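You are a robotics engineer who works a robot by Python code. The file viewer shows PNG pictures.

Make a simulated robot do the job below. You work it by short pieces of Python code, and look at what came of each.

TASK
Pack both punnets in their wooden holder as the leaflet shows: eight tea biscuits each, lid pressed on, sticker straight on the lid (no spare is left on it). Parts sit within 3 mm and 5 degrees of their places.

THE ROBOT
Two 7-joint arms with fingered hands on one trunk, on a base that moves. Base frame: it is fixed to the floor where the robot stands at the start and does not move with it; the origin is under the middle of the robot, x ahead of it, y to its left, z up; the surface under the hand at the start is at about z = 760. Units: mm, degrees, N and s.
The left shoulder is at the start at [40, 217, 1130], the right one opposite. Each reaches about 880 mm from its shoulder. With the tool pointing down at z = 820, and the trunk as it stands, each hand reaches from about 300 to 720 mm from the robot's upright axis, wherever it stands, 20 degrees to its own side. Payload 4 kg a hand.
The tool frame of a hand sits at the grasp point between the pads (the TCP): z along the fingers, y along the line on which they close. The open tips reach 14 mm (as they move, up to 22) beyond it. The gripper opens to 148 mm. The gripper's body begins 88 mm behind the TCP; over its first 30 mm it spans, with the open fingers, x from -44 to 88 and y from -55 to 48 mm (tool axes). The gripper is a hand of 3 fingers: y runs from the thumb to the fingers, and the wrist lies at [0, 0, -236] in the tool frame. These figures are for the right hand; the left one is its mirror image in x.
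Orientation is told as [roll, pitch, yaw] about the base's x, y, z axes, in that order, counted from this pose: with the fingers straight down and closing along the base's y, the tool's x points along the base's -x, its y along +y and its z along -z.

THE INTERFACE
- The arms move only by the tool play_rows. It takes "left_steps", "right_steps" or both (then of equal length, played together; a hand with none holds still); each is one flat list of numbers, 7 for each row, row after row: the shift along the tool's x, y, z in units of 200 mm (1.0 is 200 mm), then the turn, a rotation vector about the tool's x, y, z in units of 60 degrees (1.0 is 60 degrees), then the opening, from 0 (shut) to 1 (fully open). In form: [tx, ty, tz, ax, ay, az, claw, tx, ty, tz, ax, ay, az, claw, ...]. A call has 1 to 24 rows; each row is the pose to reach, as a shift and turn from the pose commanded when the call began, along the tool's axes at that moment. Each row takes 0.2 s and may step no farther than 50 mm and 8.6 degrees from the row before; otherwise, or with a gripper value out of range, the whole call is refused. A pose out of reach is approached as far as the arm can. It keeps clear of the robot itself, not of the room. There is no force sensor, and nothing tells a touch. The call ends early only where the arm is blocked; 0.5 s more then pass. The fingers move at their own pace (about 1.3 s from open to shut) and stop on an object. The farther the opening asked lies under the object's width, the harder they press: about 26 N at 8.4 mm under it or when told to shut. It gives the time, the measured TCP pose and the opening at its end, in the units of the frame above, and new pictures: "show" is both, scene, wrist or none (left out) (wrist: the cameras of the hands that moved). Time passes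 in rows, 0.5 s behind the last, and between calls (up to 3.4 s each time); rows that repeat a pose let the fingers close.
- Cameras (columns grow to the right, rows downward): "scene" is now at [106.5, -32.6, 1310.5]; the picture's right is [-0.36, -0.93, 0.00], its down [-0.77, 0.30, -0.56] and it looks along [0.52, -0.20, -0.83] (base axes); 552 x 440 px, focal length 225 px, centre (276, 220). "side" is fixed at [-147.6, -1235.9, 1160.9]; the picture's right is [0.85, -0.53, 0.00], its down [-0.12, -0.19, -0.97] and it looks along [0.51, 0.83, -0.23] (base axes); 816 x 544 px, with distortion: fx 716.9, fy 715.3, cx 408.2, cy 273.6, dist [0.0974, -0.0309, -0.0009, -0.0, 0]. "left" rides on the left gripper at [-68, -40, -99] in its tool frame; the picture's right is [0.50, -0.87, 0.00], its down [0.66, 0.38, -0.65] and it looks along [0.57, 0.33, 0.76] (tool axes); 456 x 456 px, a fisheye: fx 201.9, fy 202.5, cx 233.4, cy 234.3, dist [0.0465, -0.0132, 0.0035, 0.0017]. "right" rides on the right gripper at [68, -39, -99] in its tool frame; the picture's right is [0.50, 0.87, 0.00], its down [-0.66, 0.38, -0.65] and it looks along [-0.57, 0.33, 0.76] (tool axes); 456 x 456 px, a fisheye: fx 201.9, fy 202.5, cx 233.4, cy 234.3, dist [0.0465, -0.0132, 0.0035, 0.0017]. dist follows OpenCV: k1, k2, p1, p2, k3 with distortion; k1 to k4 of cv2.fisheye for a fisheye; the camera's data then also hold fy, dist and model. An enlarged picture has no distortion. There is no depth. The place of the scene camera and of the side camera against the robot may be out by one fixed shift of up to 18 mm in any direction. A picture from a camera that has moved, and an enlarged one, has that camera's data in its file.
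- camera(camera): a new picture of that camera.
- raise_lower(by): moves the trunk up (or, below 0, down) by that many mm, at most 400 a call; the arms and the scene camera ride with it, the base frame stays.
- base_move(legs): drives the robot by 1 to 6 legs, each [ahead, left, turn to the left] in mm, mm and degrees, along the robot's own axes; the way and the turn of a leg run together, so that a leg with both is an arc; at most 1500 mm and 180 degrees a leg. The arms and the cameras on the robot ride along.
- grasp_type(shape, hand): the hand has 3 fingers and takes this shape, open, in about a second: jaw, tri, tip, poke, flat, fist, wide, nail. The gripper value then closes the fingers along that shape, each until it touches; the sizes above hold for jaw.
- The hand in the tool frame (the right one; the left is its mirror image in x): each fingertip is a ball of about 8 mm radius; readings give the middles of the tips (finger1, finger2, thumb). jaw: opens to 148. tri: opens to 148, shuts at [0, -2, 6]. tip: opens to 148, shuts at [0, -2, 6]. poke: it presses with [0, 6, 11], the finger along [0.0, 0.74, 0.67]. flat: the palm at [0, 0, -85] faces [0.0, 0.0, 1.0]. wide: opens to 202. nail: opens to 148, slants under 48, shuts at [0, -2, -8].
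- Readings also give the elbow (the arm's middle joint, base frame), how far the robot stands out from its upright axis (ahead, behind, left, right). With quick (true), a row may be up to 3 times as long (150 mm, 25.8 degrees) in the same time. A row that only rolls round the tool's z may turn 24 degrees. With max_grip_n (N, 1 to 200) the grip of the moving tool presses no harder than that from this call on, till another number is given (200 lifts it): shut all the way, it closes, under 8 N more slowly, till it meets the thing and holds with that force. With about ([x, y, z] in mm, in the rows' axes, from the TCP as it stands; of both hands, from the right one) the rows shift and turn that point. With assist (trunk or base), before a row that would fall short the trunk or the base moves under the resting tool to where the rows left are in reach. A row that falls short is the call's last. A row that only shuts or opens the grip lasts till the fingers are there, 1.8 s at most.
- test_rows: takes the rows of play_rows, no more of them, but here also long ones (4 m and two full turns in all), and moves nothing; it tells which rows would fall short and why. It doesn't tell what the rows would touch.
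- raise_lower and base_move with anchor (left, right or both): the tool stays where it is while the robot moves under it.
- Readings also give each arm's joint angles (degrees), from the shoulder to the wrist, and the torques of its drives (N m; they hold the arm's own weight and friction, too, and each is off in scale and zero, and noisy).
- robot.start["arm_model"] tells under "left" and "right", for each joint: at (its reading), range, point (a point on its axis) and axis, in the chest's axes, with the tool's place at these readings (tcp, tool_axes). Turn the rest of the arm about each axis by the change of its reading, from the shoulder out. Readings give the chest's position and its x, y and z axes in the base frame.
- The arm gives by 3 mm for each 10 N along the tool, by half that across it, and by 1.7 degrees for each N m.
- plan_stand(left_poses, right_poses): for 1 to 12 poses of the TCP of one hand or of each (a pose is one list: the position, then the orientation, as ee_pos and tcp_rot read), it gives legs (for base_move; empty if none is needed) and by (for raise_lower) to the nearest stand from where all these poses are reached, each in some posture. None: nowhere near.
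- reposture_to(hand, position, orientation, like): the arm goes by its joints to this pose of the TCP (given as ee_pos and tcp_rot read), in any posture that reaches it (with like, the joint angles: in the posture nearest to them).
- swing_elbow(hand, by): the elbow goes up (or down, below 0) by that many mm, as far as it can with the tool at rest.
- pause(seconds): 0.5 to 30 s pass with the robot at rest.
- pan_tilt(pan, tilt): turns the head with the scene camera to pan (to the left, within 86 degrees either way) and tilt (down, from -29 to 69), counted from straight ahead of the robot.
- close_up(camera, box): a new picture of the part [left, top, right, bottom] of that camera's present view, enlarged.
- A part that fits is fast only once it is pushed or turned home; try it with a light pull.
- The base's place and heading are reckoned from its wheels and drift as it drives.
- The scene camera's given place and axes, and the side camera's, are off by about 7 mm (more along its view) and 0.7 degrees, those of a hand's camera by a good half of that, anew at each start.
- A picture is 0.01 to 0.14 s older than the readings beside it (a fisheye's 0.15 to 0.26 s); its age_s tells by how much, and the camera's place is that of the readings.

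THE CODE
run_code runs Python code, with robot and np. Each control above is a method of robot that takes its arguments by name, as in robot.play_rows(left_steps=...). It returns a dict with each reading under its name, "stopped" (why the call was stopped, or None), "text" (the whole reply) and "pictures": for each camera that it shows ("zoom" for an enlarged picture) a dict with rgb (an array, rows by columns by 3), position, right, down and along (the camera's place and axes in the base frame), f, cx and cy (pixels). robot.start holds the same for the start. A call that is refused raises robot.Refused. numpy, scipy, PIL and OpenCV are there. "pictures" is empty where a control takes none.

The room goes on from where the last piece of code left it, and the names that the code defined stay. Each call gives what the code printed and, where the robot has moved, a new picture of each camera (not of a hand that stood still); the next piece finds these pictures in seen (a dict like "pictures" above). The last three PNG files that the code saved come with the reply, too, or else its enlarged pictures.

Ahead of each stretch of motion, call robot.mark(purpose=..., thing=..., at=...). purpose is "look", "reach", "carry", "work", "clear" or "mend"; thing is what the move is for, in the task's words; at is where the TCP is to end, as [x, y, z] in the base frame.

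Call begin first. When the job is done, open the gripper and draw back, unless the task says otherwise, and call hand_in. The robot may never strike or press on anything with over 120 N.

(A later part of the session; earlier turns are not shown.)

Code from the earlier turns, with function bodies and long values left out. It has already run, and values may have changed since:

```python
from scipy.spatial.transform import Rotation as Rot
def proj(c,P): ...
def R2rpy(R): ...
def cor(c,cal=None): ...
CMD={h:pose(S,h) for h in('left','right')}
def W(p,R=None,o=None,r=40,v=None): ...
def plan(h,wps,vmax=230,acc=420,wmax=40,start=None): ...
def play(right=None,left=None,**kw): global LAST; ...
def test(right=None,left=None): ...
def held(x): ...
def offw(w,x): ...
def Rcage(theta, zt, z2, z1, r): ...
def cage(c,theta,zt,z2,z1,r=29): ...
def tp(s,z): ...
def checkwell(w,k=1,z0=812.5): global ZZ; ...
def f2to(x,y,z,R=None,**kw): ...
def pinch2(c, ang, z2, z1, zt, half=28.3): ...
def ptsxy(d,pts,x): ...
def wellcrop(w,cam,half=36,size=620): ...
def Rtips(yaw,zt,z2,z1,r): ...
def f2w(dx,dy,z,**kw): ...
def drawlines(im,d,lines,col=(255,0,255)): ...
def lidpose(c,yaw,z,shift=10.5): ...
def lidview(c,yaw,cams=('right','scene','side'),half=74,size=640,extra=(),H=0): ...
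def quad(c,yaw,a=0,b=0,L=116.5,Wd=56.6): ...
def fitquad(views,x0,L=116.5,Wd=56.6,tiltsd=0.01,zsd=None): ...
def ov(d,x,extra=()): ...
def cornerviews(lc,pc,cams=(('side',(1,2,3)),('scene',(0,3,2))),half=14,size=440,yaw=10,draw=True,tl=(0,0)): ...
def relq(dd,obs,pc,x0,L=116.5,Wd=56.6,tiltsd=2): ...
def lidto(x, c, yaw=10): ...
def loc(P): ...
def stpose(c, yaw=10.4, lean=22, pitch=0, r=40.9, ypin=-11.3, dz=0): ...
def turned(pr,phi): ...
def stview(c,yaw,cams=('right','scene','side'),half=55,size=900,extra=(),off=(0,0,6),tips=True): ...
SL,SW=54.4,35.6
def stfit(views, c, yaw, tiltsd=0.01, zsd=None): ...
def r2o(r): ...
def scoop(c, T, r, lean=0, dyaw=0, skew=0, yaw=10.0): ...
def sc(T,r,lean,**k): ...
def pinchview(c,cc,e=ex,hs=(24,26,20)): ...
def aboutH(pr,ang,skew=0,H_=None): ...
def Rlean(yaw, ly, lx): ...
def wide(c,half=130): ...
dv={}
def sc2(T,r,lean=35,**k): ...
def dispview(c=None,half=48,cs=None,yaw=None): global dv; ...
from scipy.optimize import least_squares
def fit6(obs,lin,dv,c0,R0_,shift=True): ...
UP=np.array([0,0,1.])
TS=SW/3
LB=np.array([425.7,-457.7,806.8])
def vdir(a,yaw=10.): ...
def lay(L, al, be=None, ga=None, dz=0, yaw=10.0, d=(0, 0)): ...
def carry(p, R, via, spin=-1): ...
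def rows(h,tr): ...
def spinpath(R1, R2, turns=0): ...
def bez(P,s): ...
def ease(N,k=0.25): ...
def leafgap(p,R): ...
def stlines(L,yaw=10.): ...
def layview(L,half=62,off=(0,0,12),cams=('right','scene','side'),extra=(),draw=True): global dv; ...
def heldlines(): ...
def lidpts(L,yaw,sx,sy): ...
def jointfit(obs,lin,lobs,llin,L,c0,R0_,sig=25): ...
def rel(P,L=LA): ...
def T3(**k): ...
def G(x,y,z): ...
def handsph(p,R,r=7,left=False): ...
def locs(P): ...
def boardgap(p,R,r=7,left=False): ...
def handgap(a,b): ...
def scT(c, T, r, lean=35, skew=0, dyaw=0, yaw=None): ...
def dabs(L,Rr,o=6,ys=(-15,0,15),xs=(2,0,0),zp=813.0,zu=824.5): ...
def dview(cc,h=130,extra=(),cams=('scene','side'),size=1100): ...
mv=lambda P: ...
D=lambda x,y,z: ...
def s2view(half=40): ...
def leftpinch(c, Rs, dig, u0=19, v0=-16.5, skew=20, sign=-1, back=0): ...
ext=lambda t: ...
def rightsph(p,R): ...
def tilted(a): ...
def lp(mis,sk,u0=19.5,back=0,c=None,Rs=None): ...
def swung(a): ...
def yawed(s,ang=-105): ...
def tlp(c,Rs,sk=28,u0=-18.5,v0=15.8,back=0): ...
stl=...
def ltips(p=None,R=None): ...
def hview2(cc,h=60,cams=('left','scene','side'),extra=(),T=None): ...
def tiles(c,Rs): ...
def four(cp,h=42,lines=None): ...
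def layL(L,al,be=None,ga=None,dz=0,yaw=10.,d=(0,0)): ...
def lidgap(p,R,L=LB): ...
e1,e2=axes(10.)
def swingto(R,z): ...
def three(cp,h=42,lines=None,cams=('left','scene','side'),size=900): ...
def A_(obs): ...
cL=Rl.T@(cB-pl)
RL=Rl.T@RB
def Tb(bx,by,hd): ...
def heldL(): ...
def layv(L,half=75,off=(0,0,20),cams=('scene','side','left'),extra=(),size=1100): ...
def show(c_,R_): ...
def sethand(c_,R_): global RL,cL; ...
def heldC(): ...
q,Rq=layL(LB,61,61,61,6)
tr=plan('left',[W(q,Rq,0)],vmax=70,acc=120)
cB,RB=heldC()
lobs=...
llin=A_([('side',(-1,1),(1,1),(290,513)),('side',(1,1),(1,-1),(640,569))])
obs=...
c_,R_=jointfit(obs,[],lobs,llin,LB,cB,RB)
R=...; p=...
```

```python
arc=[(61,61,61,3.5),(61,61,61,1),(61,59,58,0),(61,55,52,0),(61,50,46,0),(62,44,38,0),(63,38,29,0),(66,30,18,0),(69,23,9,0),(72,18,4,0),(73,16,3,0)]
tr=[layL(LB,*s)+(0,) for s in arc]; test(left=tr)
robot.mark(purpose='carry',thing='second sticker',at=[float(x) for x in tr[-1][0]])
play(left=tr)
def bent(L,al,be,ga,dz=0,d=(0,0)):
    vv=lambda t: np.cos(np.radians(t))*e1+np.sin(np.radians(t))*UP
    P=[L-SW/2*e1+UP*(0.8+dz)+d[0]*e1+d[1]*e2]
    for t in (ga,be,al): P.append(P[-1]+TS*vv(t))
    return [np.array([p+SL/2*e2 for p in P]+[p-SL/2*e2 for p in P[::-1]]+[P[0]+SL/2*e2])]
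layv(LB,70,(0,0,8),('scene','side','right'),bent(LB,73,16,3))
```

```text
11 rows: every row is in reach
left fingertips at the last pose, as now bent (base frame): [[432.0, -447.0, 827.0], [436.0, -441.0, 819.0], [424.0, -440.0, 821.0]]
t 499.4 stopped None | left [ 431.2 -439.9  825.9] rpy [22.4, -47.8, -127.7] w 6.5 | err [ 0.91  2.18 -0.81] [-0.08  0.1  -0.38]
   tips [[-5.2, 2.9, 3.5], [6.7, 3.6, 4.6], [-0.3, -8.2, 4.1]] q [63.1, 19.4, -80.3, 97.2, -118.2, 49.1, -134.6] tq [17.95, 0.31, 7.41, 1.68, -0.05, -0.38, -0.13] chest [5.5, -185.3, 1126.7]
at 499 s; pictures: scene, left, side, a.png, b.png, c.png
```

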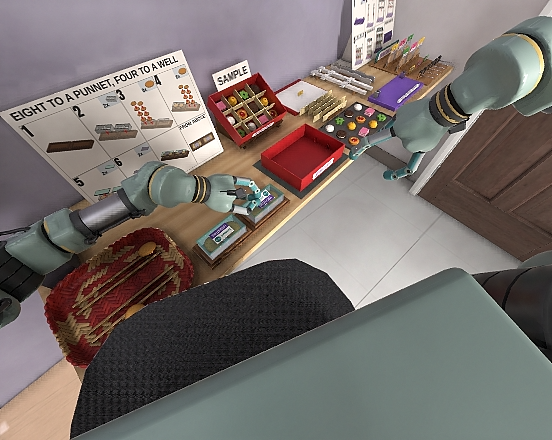

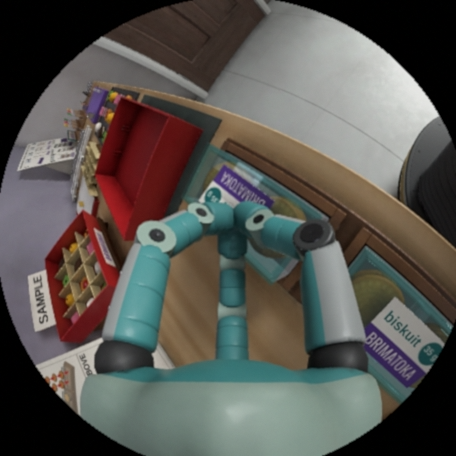

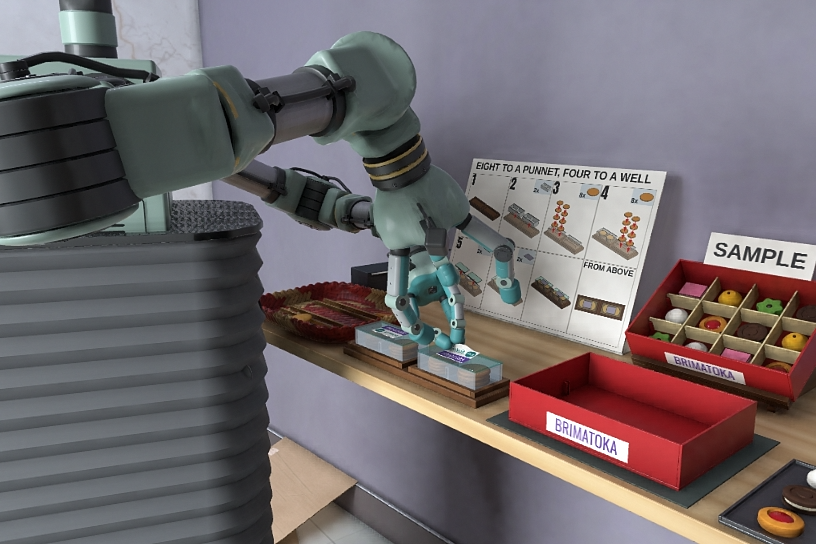

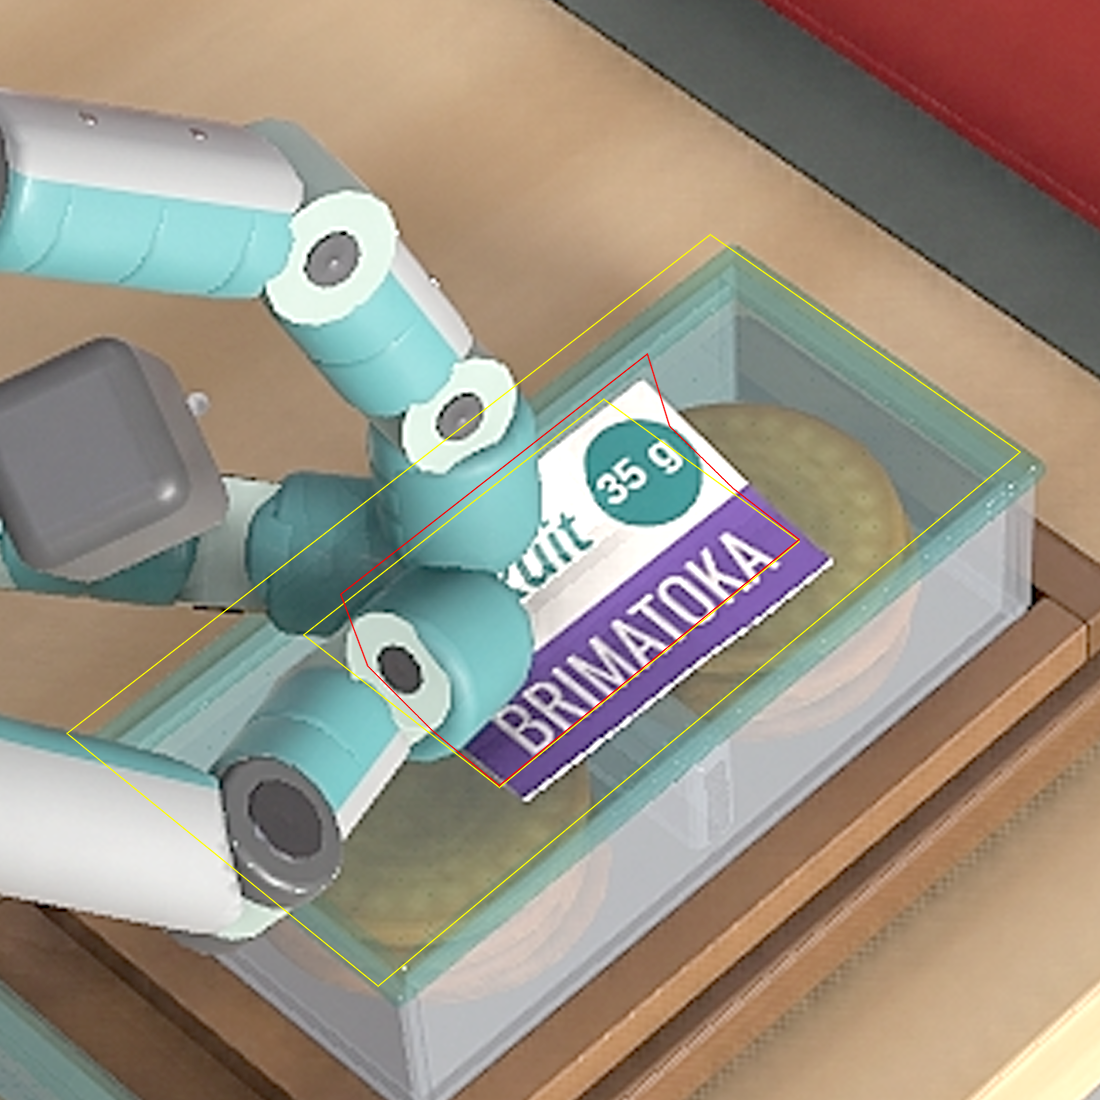

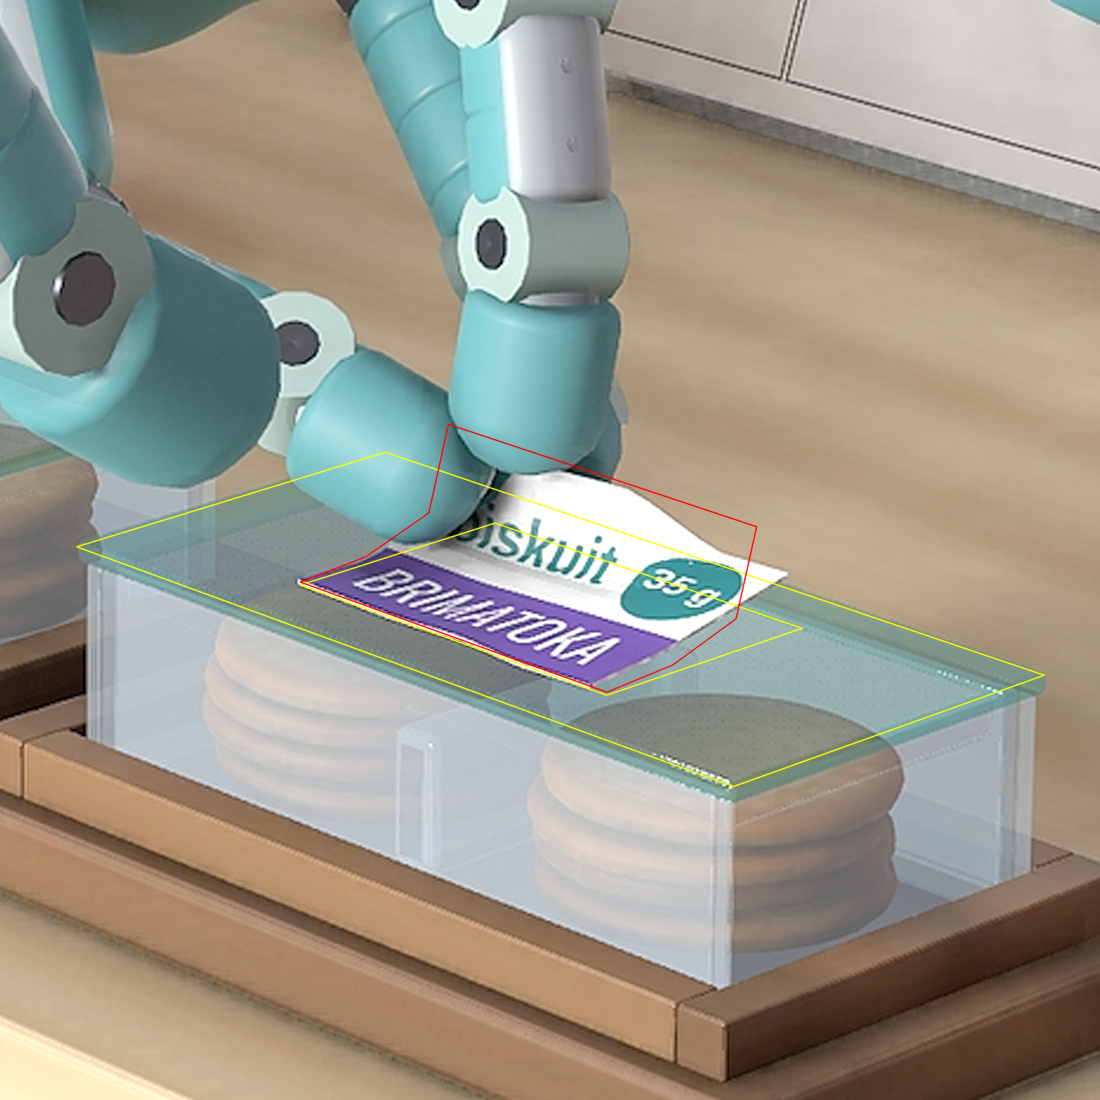

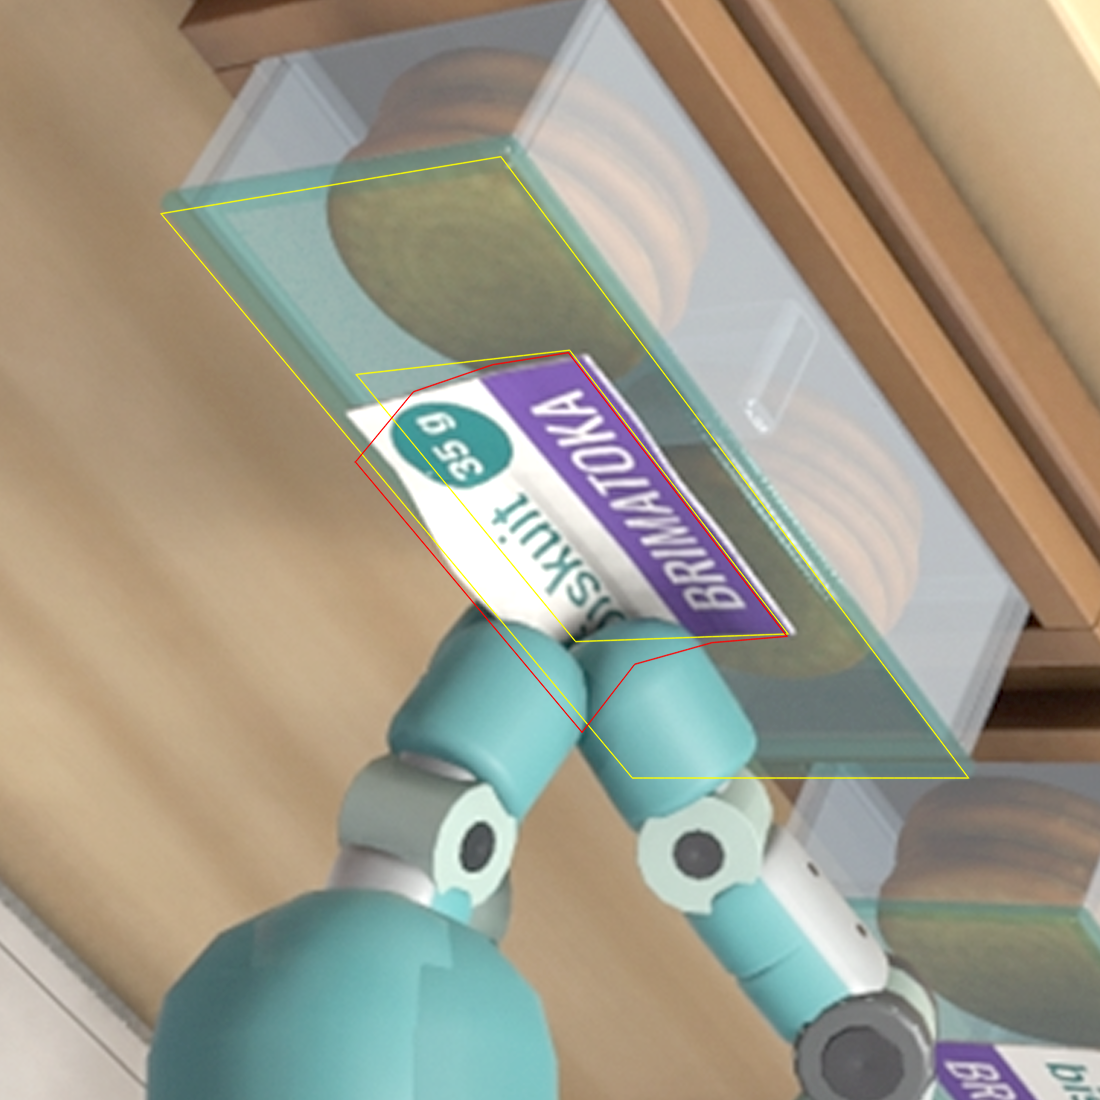

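```python
def reltri(lobs,pts,L=LB):
    sh={}
    for k in set(o[0] for o in lobs): sh[k]=np.mean([o[2]-proj(cor(dv[k]),lidpts(L,10,*o[1]))[0] for o in lobs if o[0]==k],0)
    out={}
    for n,ob in pts.items():
        s=least_squares(lambda P: np.concatenate([proj(cor(dv[k]),P)[0]+sh[k]-uv for k,uv in ob.items()]),L.copy()); out[n]=s.x
        print(n,rel(s.x,L)-[0,0,0],'res',np.round(s.fun,1))
    print({k:np.round(v,1) for k,v in sh.items()}); return out
lobs=A_([('scene',(1,-1),(733,243)),('scene',(-1,1),(401,999)),('scene',(-1,-1),(1045,463)),('side',(-1,1),(79,549)),('side',(1,-1),(1045,677)),('side',(-1,-1),(733,789)),('right',(1,-1),(161,203)),('right',(-1,-1),(509,150)),('right',(-1,1),(973,770))])
o_=reltri(lobs,{'BL':{'scene':(524,796),'side':(299,578),'right':(792,634)},'BR':{'scene':(832,558),'side':(593,683),'right':(581,355)},'TR':{'scene':(645,379),'side':(787,572),'right':(346,412)},'bandR':{'scene':(750,485),'side':(678,640),'right':(480,377)}})
print([rel(t,LB) for t in ltips()])
```

```text
BL [-18.21  27.37   1.63] res [-0.4 -1.2 -1.   0.5  0.1 -0.3]
BR [-19.89 -26.58   2.35] res [-1.  -4.2 -0.4  2.2  2.7  0.7]
TR [ 14.46 -27.6    9.07] res [-0.3 -1.7  1.8  0.3  3.1  0.6]
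bandR [ -5.   -26.87   4.47] res [-1.  -3.6 -0.4  1.4  2.5  0.1]
{'side': array([0.9, 2.2]), 'right': array([ 4.2, -8.4]), 'scene': array([23.5, 10.7])}
[array([ 7.46, 10.19, 21.52]), array([13.68, 14.41, 12.2 ]), array([ 0.52, 17.44, 14.68])]
at 499 s; pictures: none, as the robot has not moved
```

```python
def layC(s,k,dz=0):
    return layL(LB,*s,dz,10+2.0*k,(1.2*k,-0.4*k))
arc=[((75,14,2),0.35),((78,11,1),0.7),((81,8,1),1),((84,5,0),1),((86,3,0),1)]
tr=[layC(s,k)+(0,) for s,k in arc]; test(left=tr)
robot.mark(purpose='carry',thing='second sticker',at=[float(x) for x in tr[-1][0]])
play(left=tr); print([rel(t,LB) for t in ltips()])
layv(LB,70,(0,0,8),('scene','side','right'))
```

```text
5 rows: every row is in reach
left fingertips at the last pose, as now bent (base frame): [[429.0, -447.0, 824.0], [435.0, -441.0, 817.0], [423.0, -441.0, 816.0]]
t 501.0 stopped None | left [ 428.4 -439.8  823.2] rpy [33.3, -37.7, -132.9] w 6.2 | err [ 0.34  2.9  -0.25] [-0.02  0.26 -0.14]
   tips [[-5.2, 2.9, 3.5], [4.4, 2.5, 3.7], [-0.3, -8.2, 4.1]] q [64.2, 18.6, -84.0, 104.7, -142.7, 54.2, -121.1] tq [16.94, 0.65, 6.63, 2.14, -0.44, -0.13, 0.07] chest [5.2, -185.1, 1126.7]
[array([ 4.46, 10.72, 18.53]), array([10.19, 15.34, 12.35]), array([-1.07, 17.76, 10.31])]
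at 501 s; pictures: scene, left, side, a.png, b.png, c.png
```

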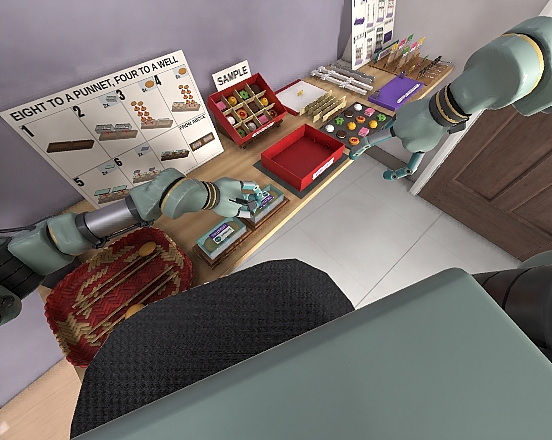

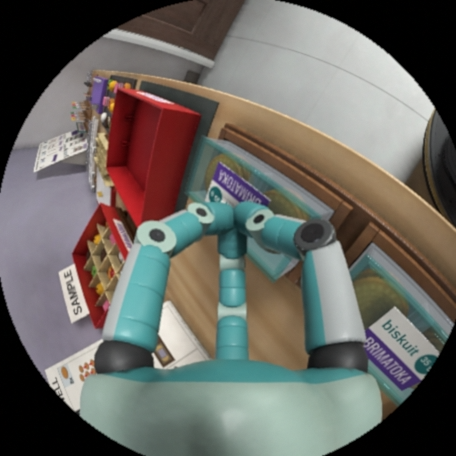

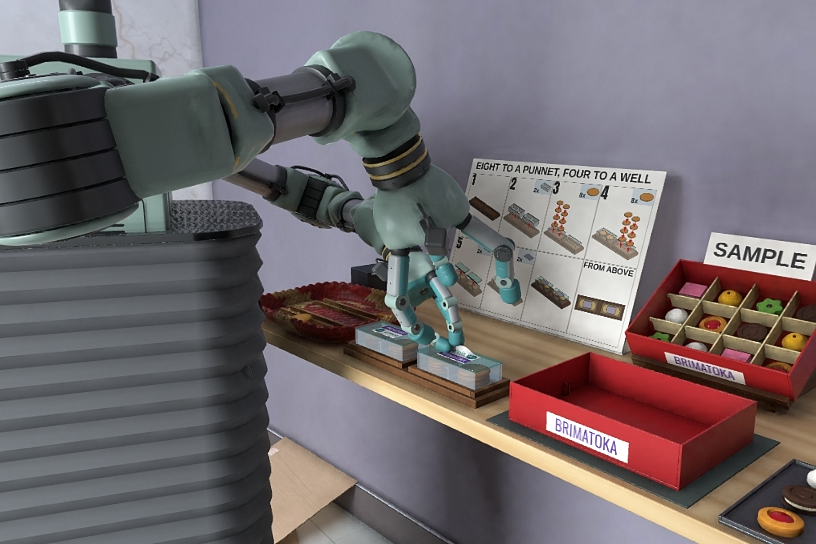

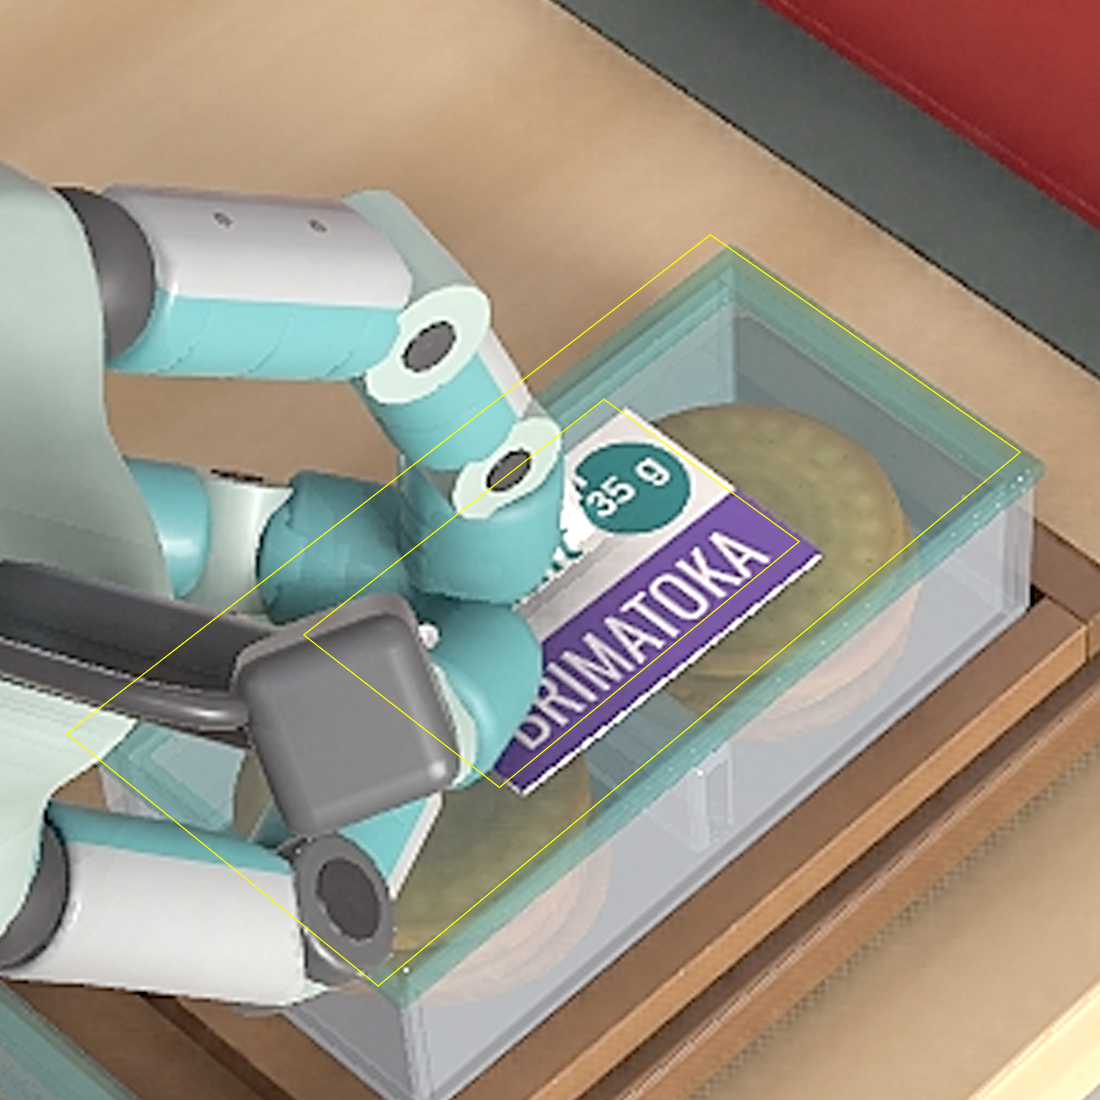

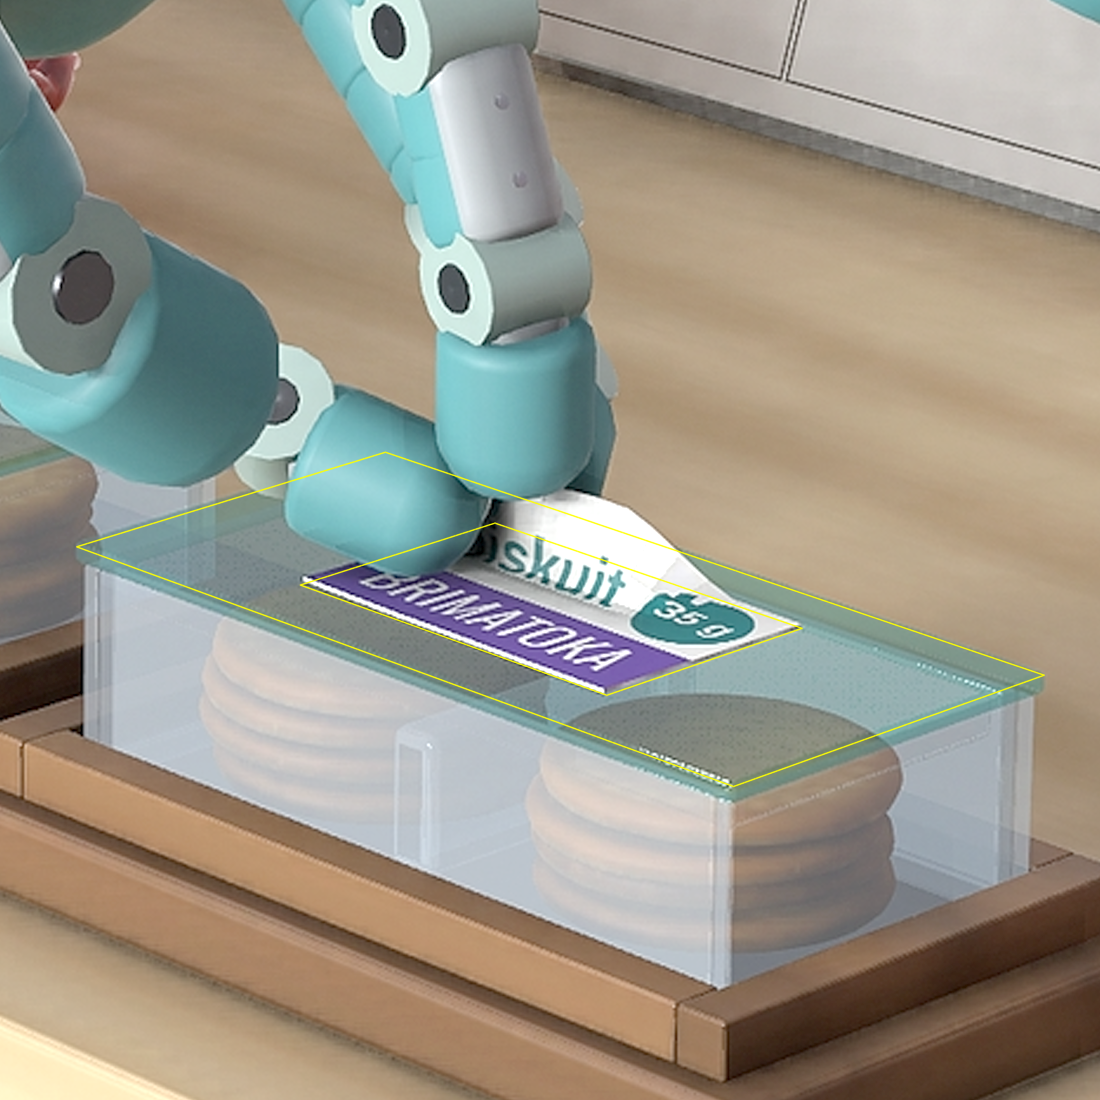

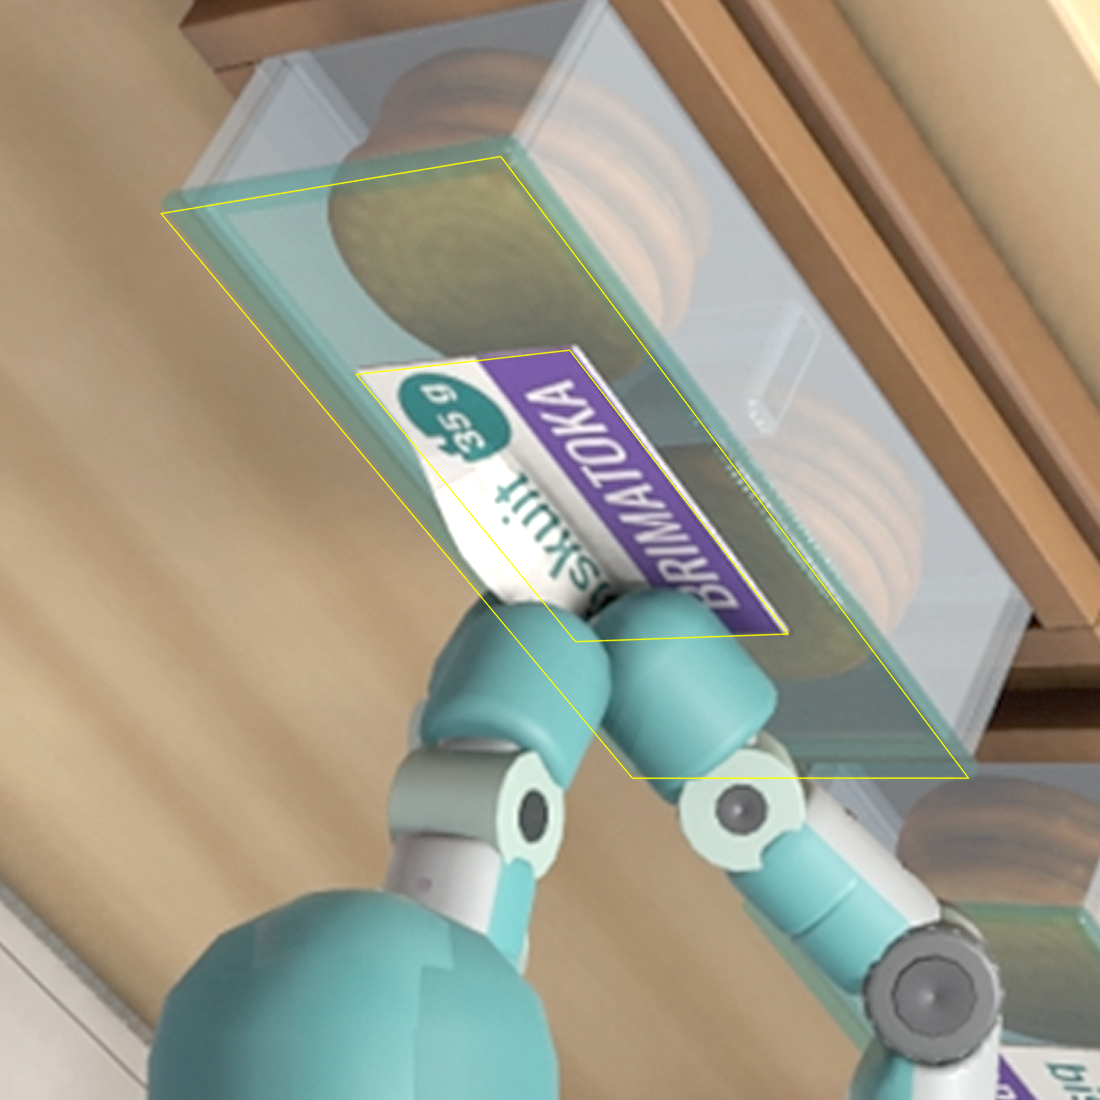

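```python
lobs=A_([('scene',(1,-1),(731,243)),('scene',(-1,1),(402,1001)),('scene',(-1,-1),(1044,463)),('side',(-1,1),(76,549)),('side',(1,-1),(1044,677)),('side',(-1,-1),(732,789)),('right',(1,-1),(161,203)),('right',(-1,-1),(509,150)),('right',(-1,1),(978,770))])
o_=reltri(lobs,{'BL':{'scene':(523,791),'side':(302,576),'right':(787,632)},'BR':{'scene':(820,552),'side':(604,686),'right':(573,347)},'TR':{'scene':(624,407),'side':(799,623),'right':(358,370)}})
p,R=CMD['left']
robot.mark(purpose='work',thing='second sticker',at=[float(x) for x in p-3*UP])
play(left=[(p-1.5*UP,R,0),(p-3*UP,R,0),(p-3*UP,R,0)]); print([rel(t,LB) for t in ltips()])
layv(LB,70,(0,0,8),('scene','side','right'))
```

```text
BL [-17.67  26.86   1.83] res [-0.3 -1.3  0.1  1.1  0.9  0.7]
BR [-17.8  -26.85   1.37] res [ 0.1 -2.4  0.1  3.3  0.9  2.6]
TR [ 17.95 -26.98   1.2 ] res [0.4 0.  2.1 0.8 1.5 1.9]
{'side': array([-0.8,  2.2]), 'right': array([ 5.8, -8.4]), 'scene': array([22.8, 11.4])}
t 502.3 stopped None | left [ 428.7 -440.   821.7] rpy [33.8, -37.9, -133.0] w 6.9 | err [0.64 2.7  1.25] [-0.43  0.1   0.06]
   tips [[-5.7, 3.0, 2.8], [5.2, 3.4, 2.9], [-0.3, -8.2, 4.1]] q [64.0, 18.7, -84.0, 104.5, -142.8, 53.7, -121.2] tq [14.05, 2.27, 5.33, 0.84, -0.19, 0.34, -0.12] chest [5.7, -184.2, 1126.4]
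[array([ 4.55, 10.73, 17.88]), array([11.72, 15.64, 11.3 ]), array([-0.8 , 17.44,  8.8 ])]
at 502 s; pictures: scene, side, a.png, b.png, c.png
```

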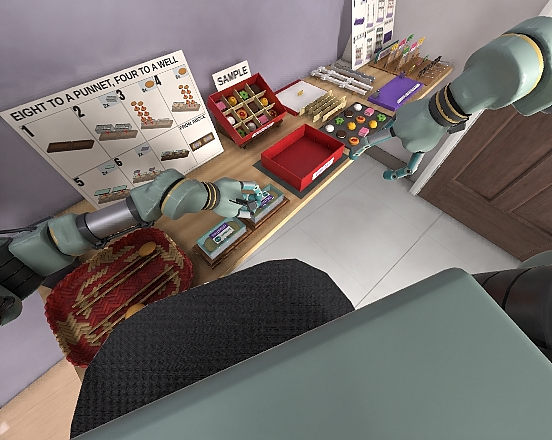

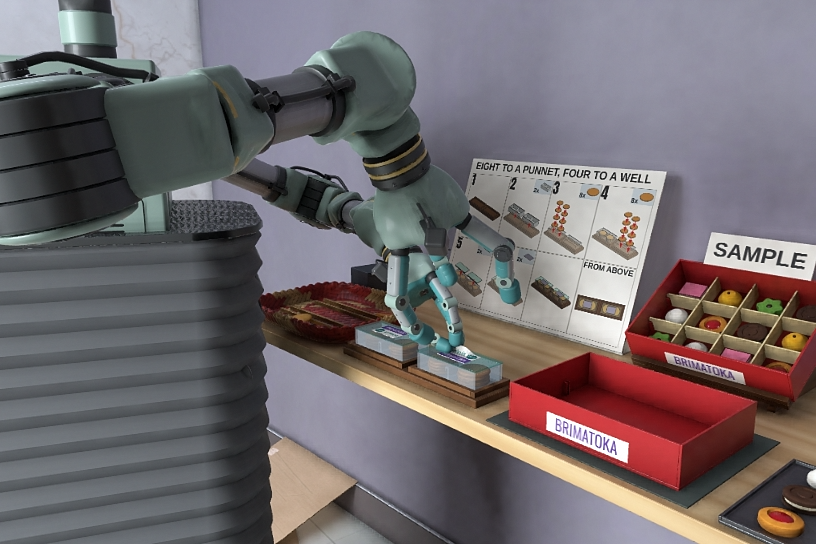

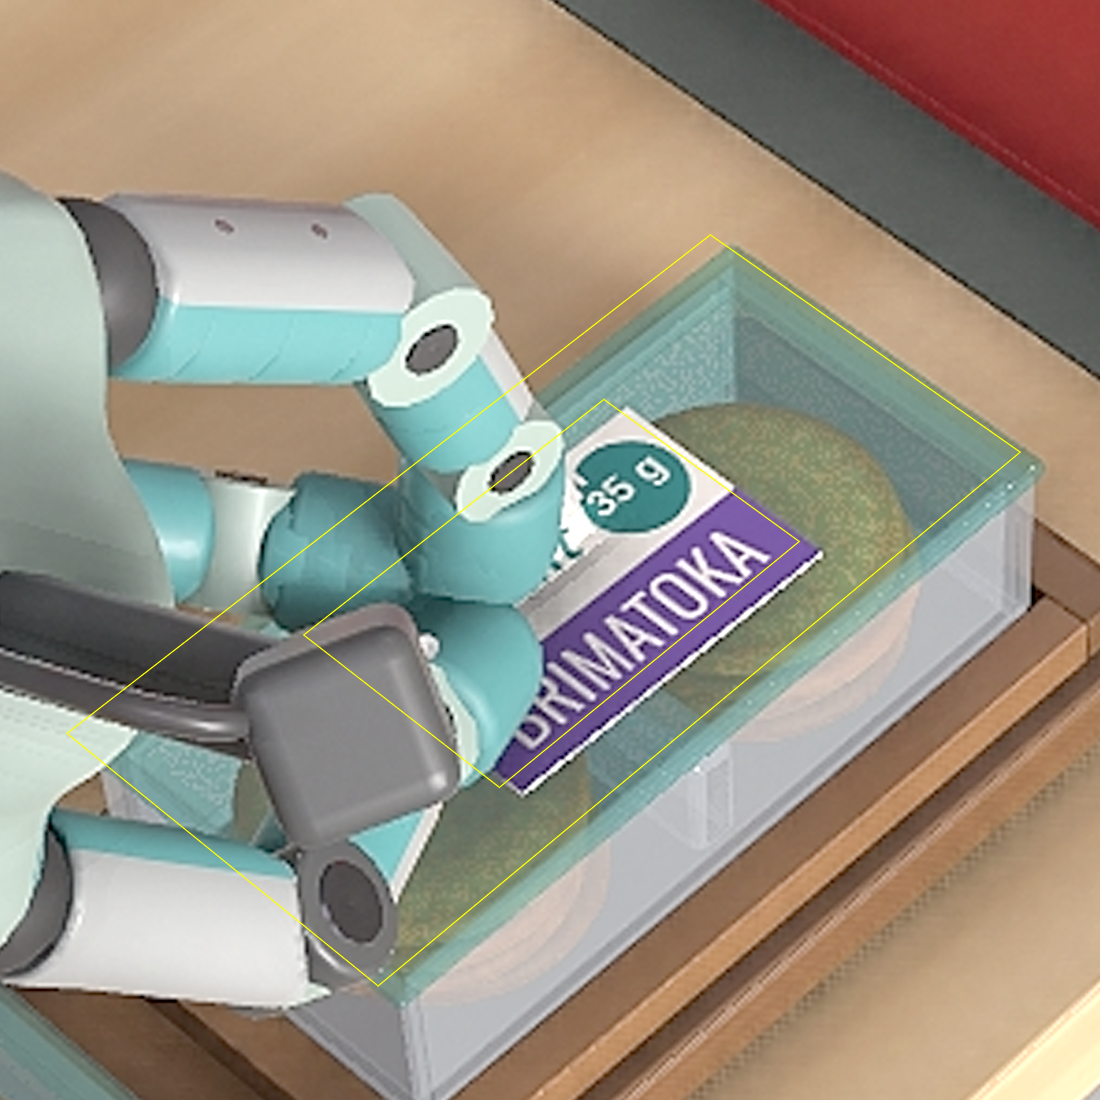

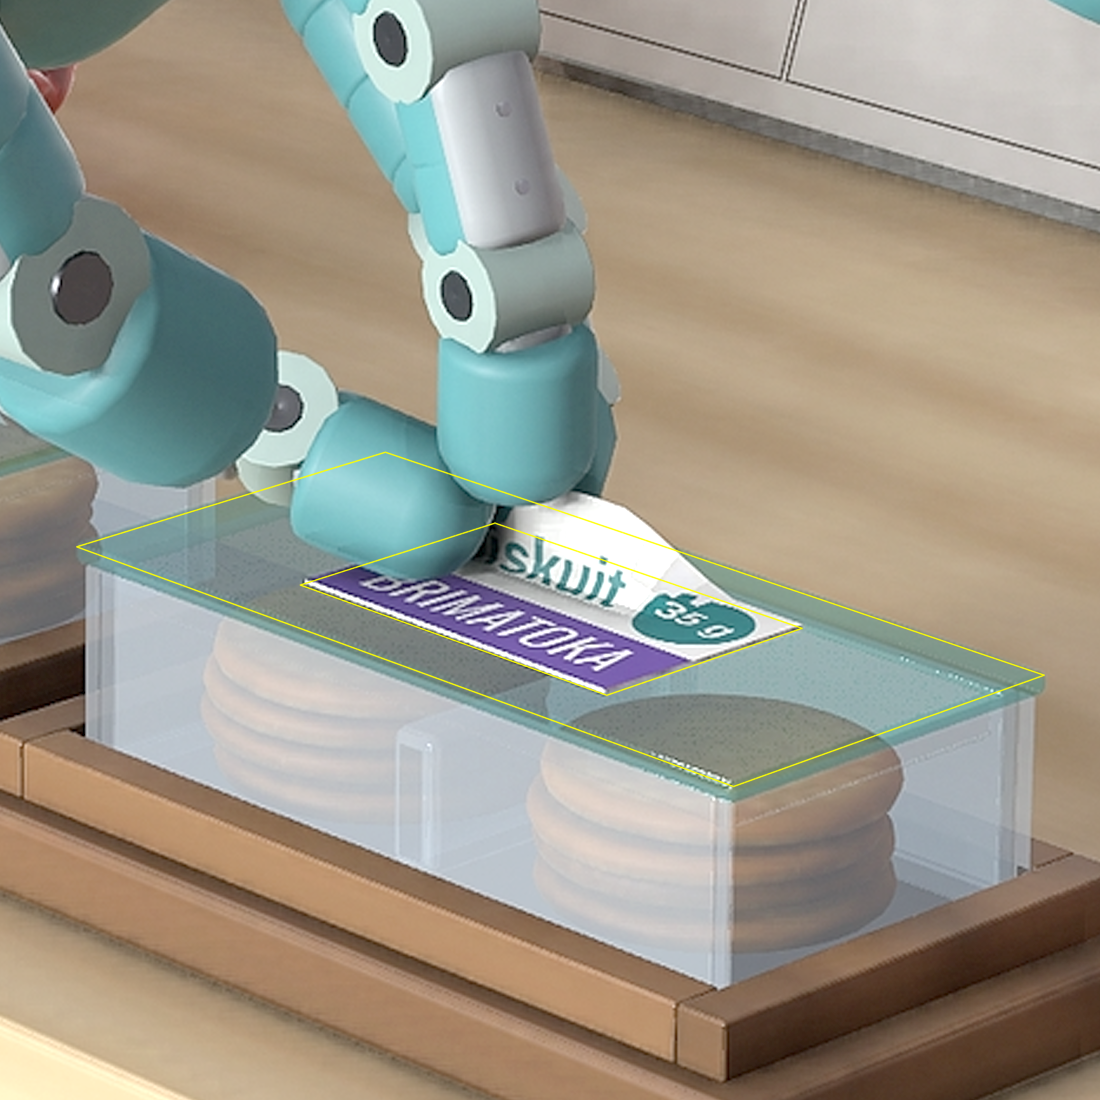

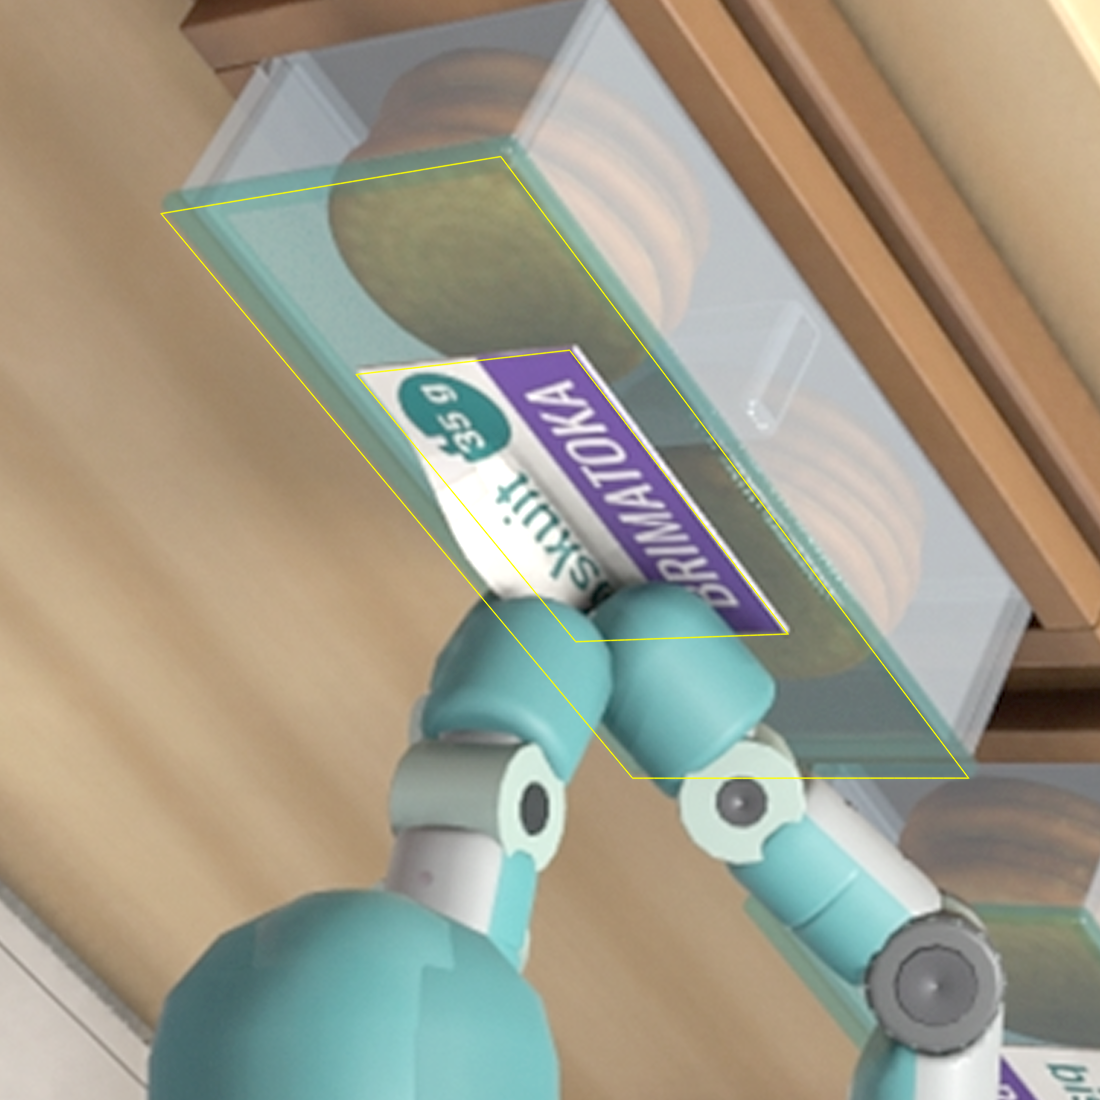

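```python
p,R=CMD['left']; ERRL=np.array([0.5,2.6,-0.8])
Rv=swingto(R,[0,0,-1]); print(R2rpy(Rv))
tr=[(p+UP*z,R,o) for z,o in((2,4),(3.5,8),(5.5,12),(8,16),(12,16))]
qd=LB*[1,1,0]+4*e1+15*e2-ERRL*[1,1,0]
tr2=plan('left',[W(p+UP*24+3*e1,None,16,r=10),W(qd+UP*842,Rv,6)],vmax=90,acc=200,wmax=38,start=tr[-1])
tr+=tr2; test(left=tr); print([lidgap(t[0]+ERRL,t[1])[0][0] for t in tr])
robot.mark(purpose='clear',thing='second sticker',at=[float(x) for x in tr[-1][0]])
play(left=tr); print([rel(t,LB) for t in ltips()])
layv(LB,70,(0,0,8),('scene','side','right'))
```

```text
[   0.      0.   -121.21]
15 rows: every row is in reach
left fingertips at the last pose, as now bent (base frame): [[428.0, -448.0, 838.0], [433.0, -440.0, 838.0], [421.0, -439.0, 837.0]]
[np.float64(-1.7), np.float64(-0.2), np.float64(1.8), np.float64(4.3), np.float64(8.3), np.float64(8.7), np.float64(10.0), np.float64(12.1), np.float64(14.6), np.float64(16.8), np.float64(18.4), np.float64(19.7), np.float64(19.3), np.float64(19.0), np.float64(18.9)]
t 506.0 stopped None | left [ 426.2 -441.8  839.8] rpy [0.1, -0.2, -121.3] w 10.7 | err [-0.33  3.03 -2.2 ] [-0.22  0.02 -0.09]
   tips [[-6.0, 2.7, 2.6], [7.9, 4.0, 3.1], [0.1, -9.1, 3.4]] q [90.9, -9.5, -101.2, 70.4, -114.0, 94.8, -145.3] tq [19.21, 1.54, 6.89, -1.79, -0.18, 0.09, -0.03] chest [5.1, -185.9, 1125.7]
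[array([ 1.32,  9.27, 30.43]), array([11.47, 18.85, 29.88]), array([-3.52, 21.64, 29.58])]
at 506 s; pictures: scene, left, side, a.png, b.png, c.png
```

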